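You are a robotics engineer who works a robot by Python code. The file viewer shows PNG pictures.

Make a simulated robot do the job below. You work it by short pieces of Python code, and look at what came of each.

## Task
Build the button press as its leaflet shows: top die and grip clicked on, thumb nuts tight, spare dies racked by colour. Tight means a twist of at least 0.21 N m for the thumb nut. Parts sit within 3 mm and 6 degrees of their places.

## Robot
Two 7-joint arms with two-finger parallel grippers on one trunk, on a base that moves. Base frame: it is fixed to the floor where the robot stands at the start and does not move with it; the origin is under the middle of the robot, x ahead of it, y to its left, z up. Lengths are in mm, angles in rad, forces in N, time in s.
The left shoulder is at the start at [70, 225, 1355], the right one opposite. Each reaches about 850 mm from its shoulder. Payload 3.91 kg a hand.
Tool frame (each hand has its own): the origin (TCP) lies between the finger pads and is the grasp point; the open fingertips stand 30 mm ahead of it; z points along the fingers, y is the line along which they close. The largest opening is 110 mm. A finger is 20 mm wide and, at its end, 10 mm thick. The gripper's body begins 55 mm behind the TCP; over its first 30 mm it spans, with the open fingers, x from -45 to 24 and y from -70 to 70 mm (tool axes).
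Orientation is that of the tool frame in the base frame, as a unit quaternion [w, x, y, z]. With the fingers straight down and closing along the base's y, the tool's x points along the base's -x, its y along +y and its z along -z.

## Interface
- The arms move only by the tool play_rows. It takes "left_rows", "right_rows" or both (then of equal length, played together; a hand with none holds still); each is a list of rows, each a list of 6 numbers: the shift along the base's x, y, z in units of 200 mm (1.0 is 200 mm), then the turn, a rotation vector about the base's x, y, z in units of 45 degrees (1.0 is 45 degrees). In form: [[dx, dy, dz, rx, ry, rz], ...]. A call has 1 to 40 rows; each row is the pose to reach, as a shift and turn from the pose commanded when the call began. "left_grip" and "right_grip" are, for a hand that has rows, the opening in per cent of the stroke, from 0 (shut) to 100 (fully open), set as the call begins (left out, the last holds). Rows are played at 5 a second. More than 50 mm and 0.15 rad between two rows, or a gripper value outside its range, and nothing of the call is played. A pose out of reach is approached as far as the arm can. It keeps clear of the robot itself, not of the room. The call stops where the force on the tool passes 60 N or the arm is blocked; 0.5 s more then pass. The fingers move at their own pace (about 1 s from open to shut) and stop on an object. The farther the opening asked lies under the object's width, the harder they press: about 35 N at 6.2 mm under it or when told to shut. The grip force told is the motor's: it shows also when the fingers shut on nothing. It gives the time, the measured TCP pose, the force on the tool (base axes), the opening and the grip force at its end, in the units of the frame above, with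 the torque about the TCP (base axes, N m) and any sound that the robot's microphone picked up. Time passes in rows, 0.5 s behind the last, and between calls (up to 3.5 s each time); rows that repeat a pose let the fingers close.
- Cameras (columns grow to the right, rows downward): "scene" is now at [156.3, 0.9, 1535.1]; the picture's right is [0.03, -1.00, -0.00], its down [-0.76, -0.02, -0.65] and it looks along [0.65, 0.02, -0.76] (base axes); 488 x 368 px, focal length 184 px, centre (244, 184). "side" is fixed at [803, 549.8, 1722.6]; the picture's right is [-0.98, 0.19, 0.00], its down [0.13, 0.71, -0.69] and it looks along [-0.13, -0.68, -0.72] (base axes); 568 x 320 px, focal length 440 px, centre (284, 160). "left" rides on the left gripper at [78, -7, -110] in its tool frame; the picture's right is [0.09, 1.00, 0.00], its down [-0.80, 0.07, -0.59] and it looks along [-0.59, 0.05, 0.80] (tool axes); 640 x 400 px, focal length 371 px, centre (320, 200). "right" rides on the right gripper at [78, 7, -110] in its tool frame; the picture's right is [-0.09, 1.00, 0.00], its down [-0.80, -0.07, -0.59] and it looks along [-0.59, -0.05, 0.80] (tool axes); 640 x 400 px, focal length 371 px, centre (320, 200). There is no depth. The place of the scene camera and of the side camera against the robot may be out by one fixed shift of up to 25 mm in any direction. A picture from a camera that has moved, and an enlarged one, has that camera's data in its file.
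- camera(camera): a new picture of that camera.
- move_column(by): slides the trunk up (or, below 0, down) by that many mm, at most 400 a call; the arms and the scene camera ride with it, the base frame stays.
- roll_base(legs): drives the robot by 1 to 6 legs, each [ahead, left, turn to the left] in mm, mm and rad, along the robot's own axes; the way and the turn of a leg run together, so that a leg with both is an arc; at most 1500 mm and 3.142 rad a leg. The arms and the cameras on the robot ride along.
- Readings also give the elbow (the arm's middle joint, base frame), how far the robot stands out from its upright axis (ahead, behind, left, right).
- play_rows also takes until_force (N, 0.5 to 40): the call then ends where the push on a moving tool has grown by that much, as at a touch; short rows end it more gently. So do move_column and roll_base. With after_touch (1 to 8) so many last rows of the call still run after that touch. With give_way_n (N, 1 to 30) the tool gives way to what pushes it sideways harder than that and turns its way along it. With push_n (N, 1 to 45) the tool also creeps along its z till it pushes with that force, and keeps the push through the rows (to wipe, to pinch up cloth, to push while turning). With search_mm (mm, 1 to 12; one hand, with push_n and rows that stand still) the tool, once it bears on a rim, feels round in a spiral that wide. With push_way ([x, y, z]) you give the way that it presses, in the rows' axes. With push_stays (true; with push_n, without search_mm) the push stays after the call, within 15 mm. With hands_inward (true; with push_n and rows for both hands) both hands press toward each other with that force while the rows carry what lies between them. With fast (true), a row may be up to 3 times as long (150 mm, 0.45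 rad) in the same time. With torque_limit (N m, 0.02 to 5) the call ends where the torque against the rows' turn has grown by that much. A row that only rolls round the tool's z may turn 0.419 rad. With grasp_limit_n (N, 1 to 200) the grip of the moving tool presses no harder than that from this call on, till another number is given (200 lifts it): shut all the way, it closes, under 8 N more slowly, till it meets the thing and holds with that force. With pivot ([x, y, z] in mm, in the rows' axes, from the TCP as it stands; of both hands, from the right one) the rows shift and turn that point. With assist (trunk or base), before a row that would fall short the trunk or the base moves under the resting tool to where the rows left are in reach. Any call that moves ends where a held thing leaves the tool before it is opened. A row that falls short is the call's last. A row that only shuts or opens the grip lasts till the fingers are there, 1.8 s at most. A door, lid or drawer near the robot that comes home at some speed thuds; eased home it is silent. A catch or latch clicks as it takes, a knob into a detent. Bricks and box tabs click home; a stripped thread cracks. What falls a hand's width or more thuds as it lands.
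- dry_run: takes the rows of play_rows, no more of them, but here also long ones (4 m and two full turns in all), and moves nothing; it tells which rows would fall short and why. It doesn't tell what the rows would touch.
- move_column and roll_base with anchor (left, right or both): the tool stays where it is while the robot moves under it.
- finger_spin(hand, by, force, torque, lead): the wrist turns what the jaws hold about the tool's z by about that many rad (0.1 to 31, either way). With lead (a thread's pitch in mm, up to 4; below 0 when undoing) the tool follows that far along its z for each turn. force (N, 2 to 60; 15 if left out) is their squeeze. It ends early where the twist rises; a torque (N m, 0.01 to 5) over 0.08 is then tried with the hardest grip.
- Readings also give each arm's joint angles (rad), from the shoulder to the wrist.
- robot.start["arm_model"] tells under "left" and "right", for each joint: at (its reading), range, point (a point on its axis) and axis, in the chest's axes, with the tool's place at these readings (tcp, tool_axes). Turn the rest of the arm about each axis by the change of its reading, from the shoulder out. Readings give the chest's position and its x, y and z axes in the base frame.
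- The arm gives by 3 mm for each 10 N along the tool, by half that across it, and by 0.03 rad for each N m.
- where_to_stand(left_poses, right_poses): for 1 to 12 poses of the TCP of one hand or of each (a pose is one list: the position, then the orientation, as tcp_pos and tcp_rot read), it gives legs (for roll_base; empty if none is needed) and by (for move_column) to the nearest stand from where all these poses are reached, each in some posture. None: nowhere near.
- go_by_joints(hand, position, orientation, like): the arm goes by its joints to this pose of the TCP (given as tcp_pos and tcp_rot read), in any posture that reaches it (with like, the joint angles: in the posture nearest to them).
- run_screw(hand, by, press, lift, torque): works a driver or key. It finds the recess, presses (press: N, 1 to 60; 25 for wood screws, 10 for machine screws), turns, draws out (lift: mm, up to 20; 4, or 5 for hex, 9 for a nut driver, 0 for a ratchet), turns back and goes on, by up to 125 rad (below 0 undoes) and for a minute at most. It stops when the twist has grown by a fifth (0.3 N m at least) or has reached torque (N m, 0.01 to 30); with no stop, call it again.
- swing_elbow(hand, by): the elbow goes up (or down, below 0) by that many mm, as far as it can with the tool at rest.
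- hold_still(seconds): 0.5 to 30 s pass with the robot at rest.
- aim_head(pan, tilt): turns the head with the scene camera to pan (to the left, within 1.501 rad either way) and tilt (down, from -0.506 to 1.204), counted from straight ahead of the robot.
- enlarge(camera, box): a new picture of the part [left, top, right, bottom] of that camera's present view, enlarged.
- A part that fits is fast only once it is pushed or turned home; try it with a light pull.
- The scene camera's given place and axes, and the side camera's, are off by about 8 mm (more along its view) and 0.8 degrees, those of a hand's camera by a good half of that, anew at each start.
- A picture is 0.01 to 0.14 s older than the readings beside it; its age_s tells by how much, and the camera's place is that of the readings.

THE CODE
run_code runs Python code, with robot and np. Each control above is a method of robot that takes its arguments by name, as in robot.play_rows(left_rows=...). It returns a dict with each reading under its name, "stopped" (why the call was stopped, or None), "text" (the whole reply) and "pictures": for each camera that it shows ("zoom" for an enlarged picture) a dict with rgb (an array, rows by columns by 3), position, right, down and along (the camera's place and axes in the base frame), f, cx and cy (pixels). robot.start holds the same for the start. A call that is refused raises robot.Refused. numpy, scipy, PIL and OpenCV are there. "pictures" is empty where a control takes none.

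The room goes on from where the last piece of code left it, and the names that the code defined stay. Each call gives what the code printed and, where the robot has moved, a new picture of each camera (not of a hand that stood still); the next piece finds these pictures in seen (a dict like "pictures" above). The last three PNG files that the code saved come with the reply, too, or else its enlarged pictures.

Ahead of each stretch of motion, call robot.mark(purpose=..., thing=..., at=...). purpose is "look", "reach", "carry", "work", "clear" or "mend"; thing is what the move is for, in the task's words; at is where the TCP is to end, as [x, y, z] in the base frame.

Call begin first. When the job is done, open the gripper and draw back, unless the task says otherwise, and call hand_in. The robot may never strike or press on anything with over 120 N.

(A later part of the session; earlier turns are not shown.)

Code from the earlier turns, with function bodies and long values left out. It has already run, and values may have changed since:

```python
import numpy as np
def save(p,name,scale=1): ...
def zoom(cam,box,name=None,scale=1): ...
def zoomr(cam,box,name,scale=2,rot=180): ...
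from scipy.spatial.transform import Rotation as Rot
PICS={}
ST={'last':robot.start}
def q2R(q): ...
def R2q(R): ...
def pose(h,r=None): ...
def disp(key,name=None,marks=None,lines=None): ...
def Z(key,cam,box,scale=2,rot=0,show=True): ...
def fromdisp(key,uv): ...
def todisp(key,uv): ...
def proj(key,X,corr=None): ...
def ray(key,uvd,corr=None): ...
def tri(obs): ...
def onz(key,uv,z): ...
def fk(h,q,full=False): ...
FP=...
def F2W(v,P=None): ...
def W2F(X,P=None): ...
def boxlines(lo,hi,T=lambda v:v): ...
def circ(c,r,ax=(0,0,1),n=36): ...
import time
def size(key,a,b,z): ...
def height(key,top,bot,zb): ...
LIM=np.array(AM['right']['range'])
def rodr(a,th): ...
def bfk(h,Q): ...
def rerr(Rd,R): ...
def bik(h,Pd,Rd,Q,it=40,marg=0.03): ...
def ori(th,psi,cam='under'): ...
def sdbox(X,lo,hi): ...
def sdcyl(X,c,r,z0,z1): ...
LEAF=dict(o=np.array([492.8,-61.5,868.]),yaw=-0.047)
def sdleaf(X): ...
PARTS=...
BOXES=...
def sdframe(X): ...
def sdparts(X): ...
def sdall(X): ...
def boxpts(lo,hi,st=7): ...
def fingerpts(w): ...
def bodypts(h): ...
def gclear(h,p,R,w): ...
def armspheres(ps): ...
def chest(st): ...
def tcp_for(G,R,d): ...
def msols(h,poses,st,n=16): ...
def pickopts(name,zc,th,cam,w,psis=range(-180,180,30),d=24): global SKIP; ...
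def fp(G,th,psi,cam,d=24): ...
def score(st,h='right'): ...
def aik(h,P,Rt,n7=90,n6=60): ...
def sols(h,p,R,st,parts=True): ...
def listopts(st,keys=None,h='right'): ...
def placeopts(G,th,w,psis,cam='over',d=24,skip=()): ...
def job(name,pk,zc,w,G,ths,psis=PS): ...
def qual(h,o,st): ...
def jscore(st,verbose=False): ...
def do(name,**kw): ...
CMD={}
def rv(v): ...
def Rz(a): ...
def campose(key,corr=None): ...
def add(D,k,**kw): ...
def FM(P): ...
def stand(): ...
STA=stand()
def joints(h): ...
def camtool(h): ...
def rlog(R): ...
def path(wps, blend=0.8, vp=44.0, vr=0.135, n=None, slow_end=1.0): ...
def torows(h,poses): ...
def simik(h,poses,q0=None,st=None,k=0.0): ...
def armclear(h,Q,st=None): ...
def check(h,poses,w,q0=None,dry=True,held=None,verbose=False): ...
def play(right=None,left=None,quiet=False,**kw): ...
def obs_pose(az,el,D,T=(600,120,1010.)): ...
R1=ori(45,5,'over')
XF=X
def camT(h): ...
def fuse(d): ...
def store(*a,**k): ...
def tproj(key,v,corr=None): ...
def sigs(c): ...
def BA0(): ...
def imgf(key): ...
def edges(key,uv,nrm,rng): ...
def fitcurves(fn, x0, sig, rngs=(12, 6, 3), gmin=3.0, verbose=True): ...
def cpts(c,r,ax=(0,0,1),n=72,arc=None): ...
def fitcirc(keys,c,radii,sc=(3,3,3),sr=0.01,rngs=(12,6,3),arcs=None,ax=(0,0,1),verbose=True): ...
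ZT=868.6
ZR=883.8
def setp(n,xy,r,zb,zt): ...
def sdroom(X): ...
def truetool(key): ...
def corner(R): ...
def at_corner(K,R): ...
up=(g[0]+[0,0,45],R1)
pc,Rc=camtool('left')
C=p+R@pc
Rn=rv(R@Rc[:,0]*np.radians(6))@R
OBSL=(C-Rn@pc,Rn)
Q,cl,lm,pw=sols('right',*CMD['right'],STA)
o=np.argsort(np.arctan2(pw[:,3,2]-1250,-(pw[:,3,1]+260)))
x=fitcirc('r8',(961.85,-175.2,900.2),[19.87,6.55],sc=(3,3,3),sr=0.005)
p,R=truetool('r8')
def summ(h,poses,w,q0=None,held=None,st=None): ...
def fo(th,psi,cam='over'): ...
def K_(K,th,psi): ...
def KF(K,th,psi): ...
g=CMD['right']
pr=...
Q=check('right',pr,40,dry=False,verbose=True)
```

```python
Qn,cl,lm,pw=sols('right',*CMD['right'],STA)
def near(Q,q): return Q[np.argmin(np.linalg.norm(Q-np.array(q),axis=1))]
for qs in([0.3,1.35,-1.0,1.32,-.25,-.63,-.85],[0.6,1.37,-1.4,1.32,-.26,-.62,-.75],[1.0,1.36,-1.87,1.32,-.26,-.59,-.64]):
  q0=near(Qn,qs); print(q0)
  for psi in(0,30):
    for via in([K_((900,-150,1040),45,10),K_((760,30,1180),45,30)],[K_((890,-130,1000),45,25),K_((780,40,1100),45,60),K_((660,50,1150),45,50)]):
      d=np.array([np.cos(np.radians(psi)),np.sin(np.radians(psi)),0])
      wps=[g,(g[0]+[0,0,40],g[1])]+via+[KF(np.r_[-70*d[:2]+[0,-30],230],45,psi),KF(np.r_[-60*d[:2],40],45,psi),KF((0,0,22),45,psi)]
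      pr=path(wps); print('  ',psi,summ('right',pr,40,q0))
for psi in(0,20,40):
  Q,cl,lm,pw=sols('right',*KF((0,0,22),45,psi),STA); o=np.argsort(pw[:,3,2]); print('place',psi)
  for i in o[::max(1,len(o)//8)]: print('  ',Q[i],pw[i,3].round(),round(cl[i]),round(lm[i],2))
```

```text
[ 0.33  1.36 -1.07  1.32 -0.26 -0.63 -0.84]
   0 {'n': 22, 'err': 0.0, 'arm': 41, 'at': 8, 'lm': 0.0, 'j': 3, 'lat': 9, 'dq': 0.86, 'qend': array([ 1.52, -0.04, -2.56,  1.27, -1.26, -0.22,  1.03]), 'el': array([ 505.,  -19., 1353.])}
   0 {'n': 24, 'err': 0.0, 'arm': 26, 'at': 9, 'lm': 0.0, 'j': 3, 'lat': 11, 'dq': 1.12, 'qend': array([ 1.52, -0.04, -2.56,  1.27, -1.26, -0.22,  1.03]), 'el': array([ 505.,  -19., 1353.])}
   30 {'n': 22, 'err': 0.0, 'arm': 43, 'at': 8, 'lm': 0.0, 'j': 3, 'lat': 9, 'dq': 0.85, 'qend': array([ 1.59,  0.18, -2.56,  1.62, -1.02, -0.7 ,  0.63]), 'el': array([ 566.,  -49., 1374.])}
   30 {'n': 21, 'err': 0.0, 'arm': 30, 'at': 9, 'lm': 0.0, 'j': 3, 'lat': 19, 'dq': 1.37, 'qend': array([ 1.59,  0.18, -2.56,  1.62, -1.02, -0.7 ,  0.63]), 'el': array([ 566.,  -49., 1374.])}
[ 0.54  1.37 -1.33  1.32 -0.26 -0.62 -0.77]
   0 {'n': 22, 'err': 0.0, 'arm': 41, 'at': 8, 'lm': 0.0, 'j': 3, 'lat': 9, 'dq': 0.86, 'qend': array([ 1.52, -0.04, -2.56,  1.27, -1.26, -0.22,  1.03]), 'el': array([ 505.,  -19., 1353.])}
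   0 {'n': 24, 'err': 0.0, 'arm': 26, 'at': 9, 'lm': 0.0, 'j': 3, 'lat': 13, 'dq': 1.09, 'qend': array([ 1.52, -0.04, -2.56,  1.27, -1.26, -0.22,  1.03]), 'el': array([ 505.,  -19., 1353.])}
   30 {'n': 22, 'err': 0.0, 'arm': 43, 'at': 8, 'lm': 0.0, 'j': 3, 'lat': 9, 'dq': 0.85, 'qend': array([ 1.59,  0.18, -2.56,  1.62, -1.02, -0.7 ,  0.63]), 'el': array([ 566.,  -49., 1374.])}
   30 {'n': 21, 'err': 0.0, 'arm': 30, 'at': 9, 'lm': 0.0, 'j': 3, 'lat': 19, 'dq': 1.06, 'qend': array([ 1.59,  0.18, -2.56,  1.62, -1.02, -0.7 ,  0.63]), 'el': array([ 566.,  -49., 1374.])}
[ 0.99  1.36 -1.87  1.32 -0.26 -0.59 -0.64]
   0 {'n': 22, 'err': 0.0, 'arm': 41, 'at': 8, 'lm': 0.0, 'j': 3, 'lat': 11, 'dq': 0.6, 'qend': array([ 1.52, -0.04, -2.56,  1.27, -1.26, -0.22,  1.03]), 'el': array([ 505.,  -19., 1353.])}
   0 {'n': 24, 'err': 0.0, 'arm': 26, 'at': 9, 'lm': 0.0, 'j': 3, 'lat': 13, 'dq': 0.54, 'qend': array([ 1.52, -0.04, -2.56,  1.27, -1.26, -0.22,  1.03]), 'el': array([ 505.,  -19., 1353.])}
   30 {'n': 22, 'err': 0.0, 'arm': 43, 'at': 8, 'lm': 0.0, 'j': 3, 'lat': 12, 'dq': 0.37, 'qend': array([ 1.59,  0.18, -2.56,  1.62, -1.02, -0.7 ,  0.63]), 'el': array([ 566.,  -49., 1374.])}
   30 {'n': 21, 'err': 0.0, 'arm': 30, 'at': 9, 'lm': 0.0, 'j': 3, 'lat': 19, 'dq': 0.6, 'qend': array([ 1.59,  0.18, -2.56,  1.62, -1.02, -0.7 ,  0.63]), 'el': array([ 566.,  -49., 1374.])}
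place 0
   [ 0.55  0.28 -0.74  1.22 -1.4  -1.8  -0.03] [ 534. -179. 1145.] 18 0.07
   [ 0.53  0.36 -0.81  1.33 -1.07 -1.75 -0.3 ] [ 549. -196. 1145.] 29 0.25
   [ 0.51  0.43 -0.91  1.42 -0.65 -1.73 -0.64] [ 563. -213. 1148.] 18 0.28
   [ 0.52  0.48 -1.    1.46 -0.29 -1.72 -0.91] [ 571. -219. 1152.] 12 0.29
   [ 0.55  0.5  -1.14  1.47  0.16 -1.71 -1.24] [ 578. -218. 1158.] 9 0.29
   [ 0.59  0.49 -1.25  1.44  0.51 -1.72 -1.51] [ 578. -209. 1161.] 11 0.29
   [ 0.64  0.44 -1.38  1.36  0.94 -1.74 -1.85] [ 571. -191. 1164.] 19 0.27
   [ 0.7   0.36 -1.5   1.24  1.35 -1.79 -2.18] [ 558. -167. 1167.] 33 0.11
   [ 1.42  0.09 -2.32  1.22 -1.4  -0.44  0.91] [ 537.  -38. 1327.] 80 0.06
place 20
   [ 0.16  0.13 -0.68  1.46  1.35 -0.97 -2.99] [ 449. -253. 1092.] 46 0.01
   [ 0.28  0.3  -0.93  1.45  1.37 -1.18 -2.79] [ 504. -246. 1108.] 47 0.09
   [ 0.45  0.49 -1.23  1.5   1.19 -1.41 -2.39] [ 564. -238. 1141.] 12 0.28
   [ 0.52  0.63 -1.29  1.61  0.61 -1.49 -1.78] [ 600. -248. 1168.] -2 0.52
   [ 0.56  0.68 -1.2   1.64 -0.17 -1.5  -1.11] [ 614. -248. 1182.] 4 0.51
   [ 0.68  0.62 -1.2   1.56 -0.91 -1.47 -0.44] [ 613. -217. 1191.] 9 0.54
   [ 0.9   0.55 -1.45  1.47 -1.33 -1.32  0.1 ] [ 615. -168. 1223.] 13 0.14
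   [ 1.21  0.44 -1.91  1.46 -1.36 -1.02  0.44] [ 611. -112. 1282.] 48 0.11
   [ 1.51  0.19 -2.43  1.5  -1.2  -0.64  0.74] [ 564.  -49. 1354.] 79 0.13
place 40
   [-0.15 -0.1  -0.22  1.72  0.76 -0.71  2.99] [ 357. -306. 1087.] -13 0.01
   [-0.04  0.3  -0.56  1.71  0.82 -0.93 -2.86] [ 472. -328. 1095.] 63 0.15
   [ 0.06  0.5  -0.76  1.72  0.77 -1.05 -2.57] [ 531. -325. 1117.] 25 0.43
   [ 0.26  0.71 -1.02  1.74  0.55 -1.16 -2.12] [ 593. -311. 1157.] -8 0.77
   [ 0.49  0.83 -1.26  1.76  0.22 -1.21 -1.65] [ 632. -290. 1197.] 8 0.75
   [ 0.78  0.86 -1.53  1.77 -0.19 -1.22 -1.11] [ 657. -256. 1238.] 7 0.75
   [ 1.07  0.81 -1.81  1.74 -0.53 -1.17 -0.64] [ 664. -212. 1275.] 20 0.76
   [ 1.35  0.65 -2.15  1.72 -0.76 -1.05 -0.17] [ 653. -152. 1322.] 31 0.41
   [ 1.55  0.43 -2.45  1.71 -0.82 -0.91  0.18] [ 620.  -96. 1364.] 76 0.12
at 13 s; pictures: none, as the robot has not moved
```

```python
def batchsim(h,poses,stands,nq=7,every=1):
    q=[];si=[]
    for k,st in enumerate(stands):
        Q,cl,lm,pw=sols(h,*poses[0],st,False); ok=(cl>15)&(lm>0.1)
        if ok.any():
            Q=Q[ok]; idx=[int(np.argmax(np.minimum(cl[ok],150*lm[ok])))]
            while len(idx)<min(nq,len(Q)): idx.append(int(np.argmax(np.min(np.linalg.norm(Q[:,None]-Q[idx][None],axis=2),1))))
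            q+=list(Q[idx]); si+=[k]*len(idx)
    S=np.full(len(stands),-99.); best={}
    if not q: return S,best
    q=np.array(q); q0=q.copy(); si=np.array(si); C=np.array([chest(s)[0] for s in stands])[si]; RC=np.array([chest(s)[1] for s in stands])[si]
    LMm=np.full(len(q),9.); CL=np.full(len(q),999.); DQ=np.zeros(len(q))
    for p,R in poses:
        qn,err,ps=bik(h,np.einsum('nj,nji->ni',p-C,RC),RC.transpose(0,2,1)@R,q,it=5,marg=0.0); DQ=np.maximum(DQ,abs(qn-q).max(1)); q=qn
        LMm=np.minimum(LMm,np.where(err<3,np.minimum(q-LIM[:,0],LIM[:,1]-q).min(1),-0.3))
        Sp,r=armspheres(np.einsum('nij,nkj->nki',RC,ps)+C[:,None]); CL=np.minimum(CL,(np.minimum(sdleaf(Sp),sdframe(Sp))-r).min(1))
    sc=np.minimum(np.minimum(CL,150*LMm),(0.75-DQ)*150)
    for k in set(si):
        i=np.nonzero(si==k)[0]; j=i[sc[i].argmax()]; S[k]=sc[j]; best[k]=(q0[j],q[j],round(CL[j]),round(LMm[j],2),round(DQ[j],2))
    return S,best
STS=[(x,y,hd,z) for x in(166,) for y in(-263,-180,-100,-20) for hd in(0.3,0.55,0.8,1.125) for z in(1385,1440)]
def carry_under(g,psi,zz=1120):
    d=np.array([np.cos(np.radians(psi)),np.sin(np.radians(psi)),0])
    return [g,(g[0]+[0,0,40],g[1]),K_((890,-130,1030),45,20),K_((770,40,zz),45,40),K_((660,45,zz+20),45,(40+psi)/2),KF(np.r_[-70*d[:2]+[0,-40],zz-883],45,psi),KF(np.r_[-60*d[:2],40],45,psi),KF((0,0,22),45,psi)]
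t0=time.time(); RES={}
for psi in(0,20,40):
    RES[psi]=batchsim('right',path(carry_under(g,psi)),STS)
for k,st in enumerate(STS): print(st,[round(RES[p][0][k]) for p in RES],RES[20][1].get(k,''))
print(time.time()-t0)
```

```text
(166, -263, 0.3, 1385) [-99, -99, -99] 
(166, -263, 0.3, 1440) [-99, -99, -99] 
(166, -263, 0.55, 1385) [-66, 0, 25] (array([ 1.38,  0.4 , -2.31,  0.85, -0.46, -0.37, -0.46]), array([ 1.31, -0.4 , -2.29,  0.89, -1.02, -0.61,  0.11]), 33, np.float64(0.0), np.float64(0.23))
(166, -263, 0.55, 1440) [-45, 14, 25] (array([ 0.89,  0.4 , -1.32,  0.59, -0.19, -0.55, -1.44]), array([ 0.98, -0.23, -1.88,  0.77, -0.61, -1.  , -0.62]), 14, np.float64(0.17), np.float64(0.28))
(166, -263, 0.8, 1385) [-45, 0, 10] (array([ 1.35,  0.88, -2.16,  1.17, -0.41, -0.55, -0.57]), array([ 1.5 , -0.26, -2.53,  1.2 , -1.05, -0.45,  0.57]), 33, np.float64(0.0), np.float64(0.33))
(166, -263, 0.8, 1440) [0, 6, 10] (array([ 0.59,  0.8 , -1.01,  0.98, -0.16, -0.66, -1.44]), array([ 1.01,  0.09, -1.81,  1.06, -0.8 , -1.11, -0.33]), 19, np.float64(0.04), np.float64(0.29))
(166, -263, 1.125, 1385) [0, 0, 0] (array([ 1.14,  1.41, -2.  ,  1.39, -0.28, -0.6 , -0.64]), array([ 1.57,  0.08, -2.56,  1.51, -1.13, -0.54,  0.83]), 33, np.float64(0.0), np.float64(0.53))
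(166, -263, 1.125, 1440) [0, 0, 0] (array([ 0.98,  1.25, -1.98,  1.2 , -0.19, -0.56, -0.57]), array([ 1.4 ,  0.06, -2.57,  1.33, -1.06, -0.58,  0.75]), 33, np.float64(0.0), np.float64(0.54))
(166, -180, 0.3, 1385) [-45, 0, 28] (array([ 1.3 ,  0.23, -2.21,  0.68, -0.39, -0.28, -0.71]), array([ 1.32, -0.4 , -2.25,  1.1 , -0.95, -0.75,  0.  ]), 32, np.float64(0.0), np.float64(0.26))
(166, -180, 0.3, 1440) [12, 15, 15] (array([ 0.92,  0.05, -0.95,  0.18, -0.06, -0.34, -2.05]), array([ 0.85, -0.13, -1.83,  1.03, -0.22, -1.11, -1.13]), 15, np.float64(0.14), np.float64(0.53))
(166, -180, 0.55, 1385) [-45, 0, 19] (array([ 1.4 ,  0.67, -2.28,  1.07, -0.34, -0.44, -0.61]), array([ 1.53, -0.37, -2.52,  1.34, -1.02, -0.55,  0.53]), 33, np.float64(0.0), np.float64(0.31))
(166, -180, 0.55, 1440) [0, 0, 14] (array([ 1.22,  0.56, -2.23,  0.84, -0.26, -0.39, -0.64]), array([ 1.34, -0.37, -2.57,  1.14, -0.94, -0.6 ,  0.42]), 33, np.float64(0.0), np.float64(0.37))
(166, -180, 0.8, 1385) [0, 0, 0] (array([ 1.36,  1.11, -2.2 ,  1.3 , -0.27, -0.54, -0.71]), array([ 1.58, -0.16, -2.56,  1.54, -1.09, -0.59,  0.77]), 33, np.float64(0.0), np.float64(0.42))
(166, -180, 0.8, 1440) [0, 0, 0] (array([ 1.14,  0.99, -2.11,  1.11, -0.18, -0.5 , -0.71]), array([ 1.39, -0.14, -2.57,  1.36, -1.03, -0.67,  0.65]), 33, np.float64(0.0), np.float64(0.53))
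(166, -180, 1.125, 1385) [-45, -45, -45] (array([ 1.34,  0.29,  2.3 ,  1.45,  0.19, -0.61,  1.11]), array([ 1.64, -0.4 ,  2.57,  1.86,  0.25, -0.6 ,  1.09]), 18, np.float64(-0.3), np.float64(0.31))
(166, -180, 1.125, 1440) [-45, 0, -45] (array([ 0.8 ,  1.4 , -1.92,  1.27, -0.02, -0.51, -0.64]), array([ 1.39,  0.2 , -2.57,  1.59, -1.14, -0.77,  0.91]), 33, np.float64(0.0), np.float64(0.73))
(166, -100, 0.3, 1385) [-45, 0, 27] (array([ 1.34,  0.46, -2.22,  0.88, -0.29, -0.3 , -0.78]), array([ 1.54, -0.4 , -2.48,  1.45, -0.94, -0.68,  0.39]), 33, np.float64(0.0), np.float64(0.34))
(166, -100, 0.3, 1440) [0, 14, 33] (array([ 0.84,  0.38, -1.16,  0.59, -0.17, -0.39, -1.78]), array([ 1.16, -0.09, -2.18,  1.3 , -0.7 , -1.02, -0.3 ]), 14, np.float64(0.14), np.float64(0.32))
(166, -100, 0.55, 1385) [0, 0, 0] (array([ 1.39,  0.88, -2.26,  1.18, -0.22, -0.43, -0.77]), array([ 1.59, -0.26, -2.57,  1.63, -1.04, -0.69,  0.69]), 33, np.float64(0.0), np.float64(0.42))
(166, -100, 0.55, 1440) [0, 0, 16] (array([ 1.2 ,  0.77, -2.2 ,  0.97, -0.14, -0.38, -0.77]), array([ 1.39, -0.21, -2.57,  1.45, -0.97, -0.79,  0.53]), 33, np.float64(0.0), np.float64(0.51))
(166, -100, 0.8, 1385) [0, -45, -45] (array([ 0.99,  1.33, -1.78,  1.36, -0.15, -0.49, -0.97]), array([ 1.56, -0.01, -2.57,  1.78, -1.19, -0.78,  0.9 ]), 33, np.float64(-0.3), np.float64(0.59))
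(166, -100, 0.8, 1440) [-9, 0, -45] (array([-0.03,  0.91, -0.28,  1.17, -0.11, -0.5 , -1.78]), array([ 1.14,  0.38, -2.13,  1.61, -1.04, -1.2 ,  0.23]), 16, np.float64(0.0), np.float64(0.48))
(166, -100, 1.125, 1385) [-45, -45, -45] (array([-0.45,  1.69, -0.85,  1.44,  0.13, -0.45, -0.57]), array([-1.15,  2.57,  0.18,  2.24, -0.6 , -0.84,  0.51]), 33, np.float64(-0.3), np.float64(0.82))
(166, -100, 1.125, 1440) [-45, -45, -45] (array([-0.67,  0.79,  0.39,  1.26, -0.11, -0.41, -1.78]), array([ 0.98,  0.75, -1.99,  1.77, -1.18, -1.33,  0.46]), 20, np.float64(-0.3), np.float64(0.62))
(166, -20, 0.3, 1385) [-45, 0, 2] (array([ 1.33,  0.65, -2.19,  0.96, -0.2 , -0.26, -0.91]), array([ 1.6 , -0.28, -2.57,  1.71, -0.91, -0.81,  0.5 ]), 32, np.float64(0.0), np.float64(0.47))
(166, -20, 0.3, 1440) [-45, 0, 13] (array([ 1.11,  0.54, -2.01,  0.69, -0.14, -0.2 , -1.04]), array([ 1.4 , -0.2 , -2.57,  1.54, -0.79, -0.91,  0.26]), 33, np.float64(0.0), np.float64(0.68))
(166, -20, 0.55, 1385) [0, -45, -55] (array([ 1.  ,  1.13, -1.69,  1.21, -0.18, -0.38, -1.18]), array([ 1.56, -0.05, -2.57,  1.84, -1.1 , -0.91,  0.73]), 33, np.float64(-0.3), np.float64(0.65))
(166, -20, 0.55, 1440) [0, 0, -50] (array([ 0.38,  0.88, -0.71,  0.99, -0.16, -0.38, -1.78]), array([ 1.31,  0.18, -2.42,  1.68, -0.89, -1.12,  0.26]), 15, np.float64(0.0), np.float64(0.5))
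(166, -20, 0.8, 1385) [-45, -45, -45] (array([-0.41,  1.08,  0.06,  1.34, -0.23, -0.43, -1.65]), array([-1.15,  2.57,  0.1 ,  2.26, -0.36, -0.93,  0.52]), 14, np.float64(-0.3), np.float64(0.64))
(166, -20, 0.8, 1440) [-45, -45, -45] (array([ 0.05,  1.23, -0.78,  1.15, -0.03, -0.33, -1.31]), array([ 1.23,  0.42, -2.38,  1.79, -1.06, -1.23,  0.49]), 33, np.float64(-0.3), np.float64(0.91))
(166, -20, 1.125, 1385) [-45, -45, -45] (array([ 2.74,  1.45,  2.01,  1.36,  0.34, -0.37, -0.51]), array([ 1.27, -0.08,  2.57,  2.21,  1.47, -1.64, -0.37]), 33, np.float64(-0.3), np.float64(0.72))
(166, -20, 1.125, 1440) [-45, -45, -45] (array([ 2.46,  1.69,  2.46,  1.17,  0.29, -0.31, -0.71]), array([ 1.11, -0.07,  2.57,  2.02,  1.47, -1.69, -0.34]), 30, np.float64(-0.3), np.float64(0.6))
2.7868006229400635
at 13 s; pictures: none, as the robot has not moved
```

```python
def path(wps,blend=0.8,vp=44.,vr=0.135,n=None,slow_end=1.0,slow_start=1.0,arr=False):
    Ps=np.array([w[0] for w in wps],float); Qs=Rot.from_matrix(np.array([w[1] for w in wps])).as_quat()
    X=[np.r_[Ps[0],Qs[0]][None]]; D=10
    for i in range(1,len(wps)):
        if Qs[i]@Qs[i-1]<0: Qs[i]=-Qs[i]
        om=np.arccos(min(1,Qs[i]@Qs[i-1])); L=max(np.linalg.norm(Ps[i]-Ps[i-1])/vp,2*om/vr,0.05); m=int(np.ceil(L*D)); t=(np.arange(1,m+1)/m)[:,None]
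        q=Qs[i-1]*(1-t)+Qs[i]*t if om<1e-4 else (Qs[i-1]*np.sin((1-t)*om)+Qs[i]*np.sin(t*om))/np.sin(om)
        X.append(np.c_[Ps[i-1]*(1-t)+Ps[i]*t,q])
    X=np.concatenate(X)
    if len(wps)>2 and np.max(blend)>0:
        # rounding grows from nothing at the ends to full in the middle
        N=len(X); i=np.arange(N); sg=np.maximum(1e-3,np.minimum(blend*D,0.33*np.minimum(i,N-1-i))); Wt=np.exp(-0.5*((i[:,None]-i[None])/sg[:,None])**2); X=Wt@X/Wt.sum(1,keepdims=True)
    X[:,3:]/=np.linalg.norm(X[:,3:],axis=1,keepdims=True)
    ds=np.maximum(np.linalg.norm(np.diff(X[:,:3],axis=0),axis=1)/vp,2*np.linalg.norm(np.diff(X[:,3:],axis=0),axis=1)/vr); s=np.r_[0,np.cumsum(ds)]
    def prof(N):
        i=np.arange(N); return np.minimum(1,np.minimum((i+1)/(2.2*slow_start),(N-i)/(2.2*slow_end)))
    if n is None:
        n=max(1,int(s[-1]))
        while prof(n).sum()<s[-1]: n+=1
    u=np.cumsum(prof(n)); u=u/u[-1]*s[-1]
    Y=np.stack([np.interp(u,s,X[:,j]) for j in range(7)],1); Rm=Rot.from_quat(Y[:,3:]).as_matrix()
    return (Y[:,:3],Rm,s[-1]) if arr else list(zip(Y[:,:3],Rm))
def gspheres(h,w,held=None):
    pc,Rc=camT(h); S=[(0,s*(w/2+5),z,10) for s in(1,-1) for z in(22,4,-14,-32)]+[(0,s*(w/2+6),-55,16) for s in(1,-1)]
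    S+=[(x,y,z,19) for x in(-9,9) for y in(-41,41) for z in(-68,-89)]+[(0,0,-78,34),(-30,0,-72,22),(-30,0,-90,22),(0,0,-125,38),(0,0,-155,40),(*(pc-Rc[:,2]*14),22),(50,0,-122,12)]
    return np.array(S+list(held or []),float)
def plan(h,head,vias,tail,w,held=None,q0=None,N=48,iters=14,ppos=35,prot=0.22,want=30,lmw=0.2,endw=1.0,free_head=0,seed=0,st=None,qgoal=None,**pk):
    st=st or STA; rng=np.random.default_rng(seed); q0=joints(h) if q0 is None else np.array(q0); c,Rc=chest(st); GS=gspheres(h,w,held); m=len(vias); NR=30
    def mk(x,**k): return path(head+[(p+x[i,:3],rv(x[i,3:])@R) for i,(p,R) in enumerate(vias)]+tail,**k)
    def gcl(P,R): 
        X=np.einsum('...ij,kj->...ki',R,GS[:,:3])+P[...,None,:]; return (sdall(X).min(-1)-GS[:,3]).min(-1)
    ends=[(head[0][0],min(want,gcl(*head[0]))),(tail[-1][0],min(want,gcl(*tail[-1])))]
    def ev(Xs):
        A=[mk(x,n=NR,arr=True) for x in Xs]; P=np.array([a[0] for a in A]); R=np.array([a[1] for a in A]); L=np.array([a[2] for a in A])
        q=np.tile(q0,(len(Xs),1)); cost=L*0.6; Qs=[];PS=[];ER=[]
        for i in range(NR):
            q,err,ps=bik(h,(P[:,i]-c)@Rc,Rc.T@R[:,i],q,it=3,marg=0.0); Qs.append(q); PS.append(ps); ER.append(err)
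        Qs=np.stack(Qs,1); ER=np.stack(ER,1); S,r=armspheres(np.stack(PS,1).reshape(-1,7,3)@Rc.T+c); S=S[:,3:]; r=r[3:]
        ac=(np.minimum(sdleaf(S),sdframe(S))-r).min(1).reshape(len(Xs),NR); lm=np.minimum(Qs-LIM[:,0],LIM[:,1]-Qs).min(2)
        need=np.minimum(want,np.min([e+0.3*np.maximum(0,np.linalg.norm(P-p,axis=2)-25) for p,e in ends],0)); g=gcl(P,R)
        dq=abs(np.diff(np.concatenate([np.tile(q0,(len(Xs),1,1)),Qs],1),axis=1)).max(2)*(NR/np.maximum(L+2,8))[:,None]
        hp=lambda v:np.maximum(0,v)
        cost=cost+hp(need-g).max(1)*1.0+hp(need-g).mean(1)*1.0+hp(45-ac).max(1)*0.5+hp(45-ac).mean(1)*0.5+hp(lmw-lm).max(1)*80+hp(lmw-lm).mean(1)*60+np.minimum(ER,50).max(1)*0.5+hp(dq-0.3).max(1)*15
        cost+=endw*(hp(45-ac[:,-1])*0.3+hp(0.35-lm[:,-1])*30)
        if qgoal is not None: cost+=10*np.linalg.norm(Qs[:,-1]-qgoal,axis=1)
        return cost
    mu=np.zeros((m,6)); sd=np.tile(np.r_[[ppos]*3,[prot]*3],(m,1)); bx,bc=mu,1e9
    for it in range(iters):
        Xs=mu+sd*rng.standard_normal((N,m,6)); Xs[0]=mu; Xs[1]=bx; cs=ev(Xs); o=np.argsort(cs)
        if cs[o[0]]<bc: bc,bx=cs[o[0]],Xs[o[0]].copy()
        E=Xs[o[:N//5]]; sd=0.6*sd+0.4*np.sqrt(((E-mu)**2).mean(0))*0.95; mu=E.mean(0)
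    V=[(p+bx[i,:3],rv(bx[i,3:])@R) for i,(p,R) in enumerate(vias)]; poses=mk(bx,**pk)
    print('cost',round(bc,1),summ(h,poses,w,q0,st=st)); ST['vias']=V
    return poses
def report(h,poses,w,held=None,q0=None):
    g=[gclear(h,p,R,w) for p,R in poses]; b=np.array([x[0] for x in g]); f=np.array([x[1] for x in g]); s='body[leaf,frame,parts,room] %s fing %s'%(b.min(0).round(),f.min(0).round())
    if held is not None:
        H=np.array(held,float); s+=' held %s'%np.array([(sdall(H[:,:3]@R.T+p)-H[:,3:]).min(0) for p,R in poses]).min(0).round()
    print(s); return b,f
HELD=[(-8,0,27,21)]; SKIP={'holder'}
t0=time.time()
for qs in(joints('right'),near(Qn,[0.6,1.37,-1.4,1.32,-.26,-.62,-.75])):
  for psi in(10,30):
    d=np.array([np.cos(np.radians(psi)),np.sin(np.radians(psi)),0])
    pr=plan('right',[g,(g[0]+[0,0,35],g[1])],[K_((870,-110,1020),45,25),K_((720,30,1070),50,40),KF(np.r_[-80*d[:2]+[0,-40],150],50,psi)],[KF(np.r_[-55*d[:2],36],45,psi),KF((0,0,22),45,psi)],40,HELD,q0=qs)
    report('right',pr,40,HELD); print(time.time()-t0)
```

```text
cost 50.1 {'n': 23, 'err': 0.0, 'arm': 32, 'at': 0, 'lm': 0.0, 'j': 5, 'lat': 8, 'dq': 0.34, 'qend': array([ 1.47,  0.12, -2.39,  1.37, -1.3 , -0.52,  0.86]), 'el': array([ 547.,  -41., 1341.])}
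body[leaf,frame,parts,room] [64. 10. 27. 76.] fing [86. 14. -2. 39.] held [100.   5.   6.  21.]
8.940003156661987
cost 43.0 {'n': 22, 'err': 0.0, 'arm': 32, 'at': 0, 'lm': 0.0, 'j': 5, 'lat': 8, 'dq': 0.24, 'qend': array([ 1.36,  0.47, -2.16,  1.6 , -1.11, -0.97,  0.3 ]), 'el': array([ 622., -109., 1319.])}
body[leaf,frame,parts,room] [66.  5. 27. 76.] fing [89. 16.  0. 38.] held [96.  5.  6. 21.]
17.233442544937134
cost 38.7 {'n': 20, 'err': 0.0, 'arm': 51, 'at': 8, 'lm': 0.0, 'j': 5, 'lat': 9, 'dq': 0.3, 'qend': array([ 1.48,  0.11, -2.41,  1.38, -1.29, -0.5 ,  0.87]), 'el': array([ 544.,  -39., 1344.])}
body[leaf,frame,parts,room] [54. 10. 27. 76.] fing [74. 14. -1. 38.] held [91.  5.  6. 21.]
25.04922389984131
cost 31.9 {'n': 21, 'err': 0.0, 'arm': 46, 'at': 15, 'lm': 0.0, 'j': 5, 'lat': 13, 'dq': 0.29, 'qend': array([ 1.32,  0.5 , -2.1 ,  1.6 , -1.11, -1.  ,  0.25]), 'el': array([ 627., -118., 1310.])}
body[leaf,frame,parts,room] [60.  5. 27. 76.] fing [79. 16.  5. 39.] held [96.  5.  6. 21.]
32.94306445121765
at 13 s; pictures: none, as the robot has not moved
```

```python
p,R=truetool('r8'); CMD['right']=(p,R); tgt=(p+Rz(np.radians(5))@np.array([-0.5,1.0,0]),R)
robot.mark(purpose='reach',thing='die holder',at=tgt[0].tolist())
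r=play(right=[tgt,tgt],right_grip=0)
```

```text
right t 14.9 pos [ 946.4 -174.8  917.1] err [-2.14  0.89  0.64] [-0.02 -0.11  0.11]  F [0.7 0.3 0.7] M [0.01, -0.03, -0.01] w 39.2 gf 34.1 
  q [-0.21  1.2  -0.32  1.35 -0.23 -0.7  -1.16] elbow [648.0, -426.2, 1268.0] chest z 1384.7
  >> None ["right joints allow a turn about the tool's z of: [6.283, -2.094]"]
at 15 s; pictures: scene, right, side
```

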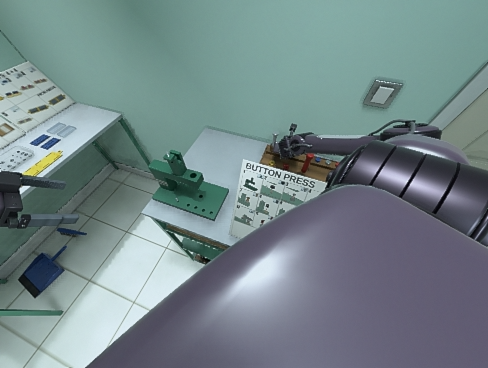

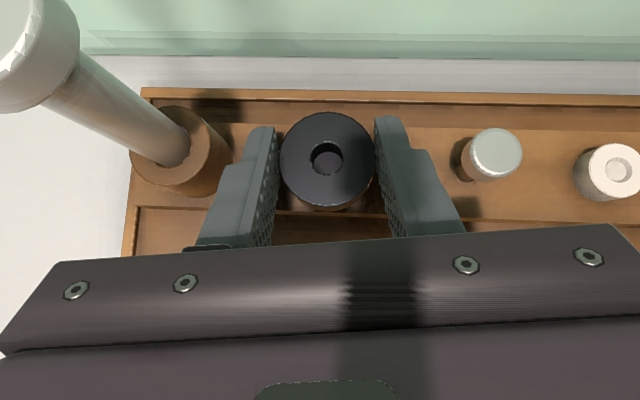

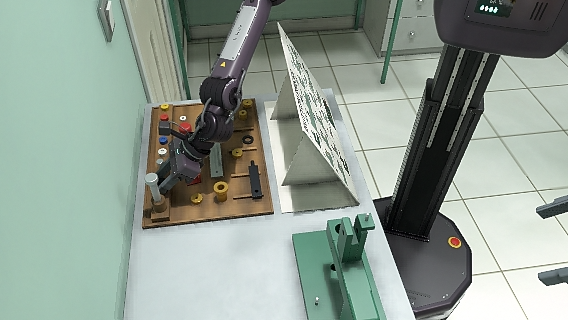

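```python
import inspect
def play(right=None,left=None,quiet=False,**kw):
    d={'right':right,'left':left}; args={h+'_rows':torows(h,v) for h,v in d.items() if v is not None}; t0=ST['last']['t']
    r=do('play_rows',**args,**kw)
    for h,v in d.items():
        if v is None: continue
        pm,Rm=pose(h); p,R=v[-1]; F=np.array(r[h+'_ft_force'])
        if r['stopped'] or 'push_n' in kw or 'give_way_n' in kw or np.linalg.norm(pm-p)>7: CMD[h]=(pm,Rm); tag='reset'
        elif np.linalg.norm(F)<4: CMD[h]=(p+0.1*(pm-p),rv(0.15*rlog(Rm@R.T))@R); tag=''
        else: CMD[h]=(p,R); tag='loaded'
        if not quiet: print(h,len(v),'rows, dt',round(r['t']-t0,1),'pos',pm,'err',pm-p,np.degrees(rlog(Rm@R.T)),tag,'F',F,'M',r[h+'_moment'],'w',r[h+'_gripper_width'],'gf',r[h+'_gripper_force'],'\n  q',joints(h),'elbow',r[h+'_elbow'],'armclear',armclear(h,joints(h))[0].round())
    std=('t:','left_','right_','trunk travel','robot x','stands out','chest ','head pan','left joints allow','right joints allow')
    extra=[l for l in r['text'].split('\n') if not l.startswith(std) or 'mean' in l]
    if extra or r['stopped']: print('  >>',r['stopped'],extra)
    return r
def safe(h,poses,w,held=None,minarm=12,minbody=3,dry=True):
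    s=summ(h,poses,w); b,f=report(h,poses,w,held)
    assert s['err']<1.5 and s['arm']>=minarm and b.min()>=minbody and len(poses)<=40,s
    if dry:
        t=robot.dry_run(**{h+'_rows':torows(h,poses)})['text']; assert 'every row is in reach' in t,t
    return s
g=CMD['right']; psi=15; d=np.array([np.cos(np.radians(psi)),np.sin(np.radians(psi)),0])
pr=plan('right',[g,(g[0]+[0,0,35],g[1])],[K_((870,-110,1020),48,25),K_((720,30,1070),60,40),KF(np.r_[-80*d[:2]+[0,-40],140],60,psi+5)],[KF(np.r_[-55*d[:2],38],45,psi),KF((0,0,27),45,psi)],40,HELD,iters=22,prot=0.3,lmw=0.12,slow_end=1.4)
s=safe('right',pr,40,HELD); Q=check('right',pr,40,dry=False,verbose=True)
```

```text
cost 38.6 {'n': 22, 'err': 0.0, 'arm': 32, 'at': 0, 'lm': 0.0, 'j': 5, 'lat': 8, 'dq': 0.31, 'qend': array([ 1.48,  0.18, -2.37,  1.45, -1.28, -0.6 ,  0.79]), 'el': array([ 561.,  -49., 1346.])}
body[leaf,frame,parts,room] [58.  8. 27. 77.] fing [78. 11.  0. 39.] held [85. 10.  7. 22.]
right 22 rows; ikerr 0.0 arm 32 @ 0 body[leaf,frame,parts,room] [58.  8. 27. 77.] fing [78. 11.  0. 39.] qend [ 1.48  0.18 -2.37  1.45 -1.28 -0.6   0.79] elbow [ 561.  -49. 1346.]
0 [ 948. -175.  936.] [-0.24  1.24 -0.28  1.38 -0.29 -0.7  -1.11] 0.0 32 [ 650. -425. 1282.] [138. 251.  27.  77.] [234. 280.  11.  39.]
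1 [ 929. -159.  963.] [-0.31  1.33 -0.18  1.49 -0.47 -0.67 -0.99] 0.0 45 [ 658. -427. 1307.] [121. 249.  48.  94.] [225. 272.   0.  65.]
2 [ 901. -133.  982.] [-0.29  1.36 -0.11  1.56 -0.68 -0.62 -0.93] 0.0 51 [ 662. -424. 1316.] [104. 233.  79. 106.] [205. 253.  28.  83.]
3 [ 872. -108. 1002.] [-0.2   1.34 -0.08  1.61 -0.88 -0.57 -0.9 ] 0.0 52 [ 664. -419. 1314.] [100. 221. 103. 118.] [185. 229.  48. 101.]
4 [ 843.  -84. 1023.] [-0.1   1.33 -0.08  1.66 -1.04 -0.53 -0.89] 0.0 53 [ 666. -412. 1310.] [ 99. 210. 125. 135.] [153. 205.  76. 122.]
5 [ 814.  -62. 1046.] [-0.01  1.31 -0.08  1.72 -1.16 -0.49 -0.88] 0.0 54 [ 668. -406. 1307.] [ 90. 186. 153. 156.] [122. 190. 104. 144.]
6 [ 785.  -41. 1069.] [ 0.1   1.28 -0.1   1.78 -1.27 -0.46 -0.88] 0.0 52 [ 669. -396. 1301.] [ 71. 170. 185. 178.] [ 98. 172. 134. 166.]
7 [ 757.  -19. 1093.] [ 0.24  1.23 -0.15  1.81 -1.4  -0.43 -0.88] 0.0 48 [ 672. -380. 1292.] [ 58. 164. 219. 202.] [ 88. 142. 169. 191.]
8 [ 728.    2. 1117.] [ 0.44  1.23 -0.29  1.84 -1.46 -0.35 -0.86] 0.0 46 [ 678. -363. 1298.] [ 58. 148. 252. 226.] [ 88. 118. 207. 217.]
9 [ 697.   23. 1139.] [ 0.72  1.25 -0.56  1.87 -1.46 -0.24 -0.81] 0.0 49 [ 687. -346. 1319.] [ 67. 138. 282. 253.] [ 89. 103. 243. 238.]
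10 [ 659.   39. 1148.] [ 0.97  1.23 -0.82  1.93 -1.46 -0.21 -0.69] 0.0 51 [ 693. -326. 1333.] [ 73. 125. 305. 289.] [ 83.  71. 263. 247.]
11 [ 619.   45. 1136.] [ 1.17  1.18 -1.09  2.02 -1.46 -0.27 -0.44] 0.0 54 [ 696. -302. 1343.] [ 61.  99. 307. 308.] [ 78.  58. 266. 237.]
12 [ 579.   48. 1119.] [ 1.39  1.07 -1.4   2.08 -1.46 -0.33 -0.14] 0.0 58 [ 695. -264. 1360.] [ 75.  86. 312. 294.] [ 89.  56. 270. 221.]
13 [ 540.   50. 1102.] [ 1.56  0.9  -1.66  2.09 -1.46 -0.35  0.18] 0.0 64 [ 686. -212. 1382.] [ 98.  85. 323. 279.] [101.  64. 280. 204.]
14 [ 501.   53. 1084.] [ 1.66  0.69 -1.83  2.07 -1.46 -0.32  0.48] 0.0 63 [ 661. -153. 1402.] [123. 101. 335. 262.] [116.  73. 293. 188.]
15 [ 464.   56. 1063.] [ 1.69  0.45 -1.95  2.   -1.46 -0.27  0.75] 0.0 105 [ 620.  -97. 1411.] [143. 111. 350. 242.] [130.  98. 309. 168.]
16 [ 460.   64. 1032.] [ 1.66  0.28 -2.05  1.88 -1.46 -0.31  0.89] 0.0 133 [ 584.  -63. 1402.] [145. 105. 343. 207.] [127.  97. 302. 136.]
17 [ 485.   73. 1001.] [ 1.6   0.21 -2.15  1.77 -1.46 -0.43  0.93] 0.0 139 [ 567.  -50. 1384.] [127.  89. 315. 165.] [116.  68. 276. 106.]
18 [515.  82. 971.] [ 1.53  0.15 -2.25  1.63 -1.44 -0.53  0.95] 0.0 142 [ 552.  -41. 1362.] [108.  75. 285. 124.] [112.  45. 251.  78.]
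19 [547.  92. 947.] [ 1.47  0.12 -2.33  1.51 -1.4  -0.59  0.92] 0.0 124 [ 545.  -39. 1344.] [ 94.  49. 257.  94.] [114.  34. 231.  56.]
20 [574.  98. 941.] [ 1.48  0.16 -2.36  1.47 -1.32 -0.6   0.84] 0.0 97 [ 556.  -46. 1345.] [ 94.  22. 241.  87.] [116.  19. 221.  50.]
21 [587. 101. 939.] [ 1.48  0.18 -2.37  1.45 -1.28 -0.6   0.79] 0.0 84 [ 561.  -49. 1346.] [ 95.   8. 233.  84.] [117.  11. 216.  47.]
at 15 s; pictures: scene, side
```

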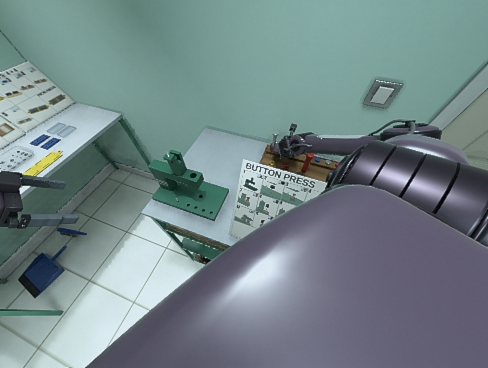

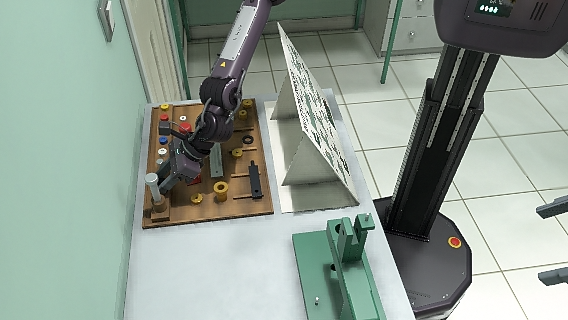

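```python
V=ST['vias']
pr=path([g,(g[0]+[0,0,32],g[1]),(g[0]+[-45,0,58],g[1])]+V+[KF(np.r_[-55*d[:2],38],45,psi),KF((0,0,27),45,psi)],slow_start=1.7,slow_end=1.5)
s=safe('right',pr,40,HELD,dry=False); b,f=report('right',pr,40,HELD); print(s); print([p.round() for p,R in pr[:5]]); assert f.min()>4
robot.mark(purpose='carry',thing='die holder',at=pr[-1][0].tolist())
r=play(right=pr)
Z('r9','right',[130,0,510,250],2.4,0)
Z('l9','left',[240,20,390,130],2,180)
```

```text
body[leaf,frame,parts,room] [57.  8. 27. 69.] fing [78. 11. 11. 31.] held [85. 10. -1. 14.]
body[leaf,frame,parts,room] [57.  8. 27. 69.] fing [78. 11. 11. 31.] held [85. 10. -1. 14.]
{'n': 23, 'err': 0.0, 'arm': 29, 'at': 0, 'lm': 0.0, 'j': 5, 'lat': 9, 'dq': 0.32, 'qend': array([ 1.48,  0.18, -2.37,  1.45, -1.28, -0.6 ,  0.79]), 'el': array([ 561.,  -49., 1346.])}
[array([ 948., -175.,  928.]), array([ 941., -175.,  950.]), array([ 912., -171.,  969.]), array([ 887., -146.,  987.]), array([ 870., -119., 1001.])]
right 23 rows, dt 5.6 pos [585.7 101.  939.8] err [-1.41 -0.27  1.14] [0.15 0.   0.3 ]  F [ 0.   0.7 -0.8] M [0.0, 0.01, 0.02] w 39.2 gf 34.8 
  q [ 1.52  0.13 -2.43  1.48 -1.26 -0.56  0.85] elbow [554.8, -44.1, 1360.9] armclear [89.]
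at 21 s; pictures: scene, right, side, r9.png, l9.png
```

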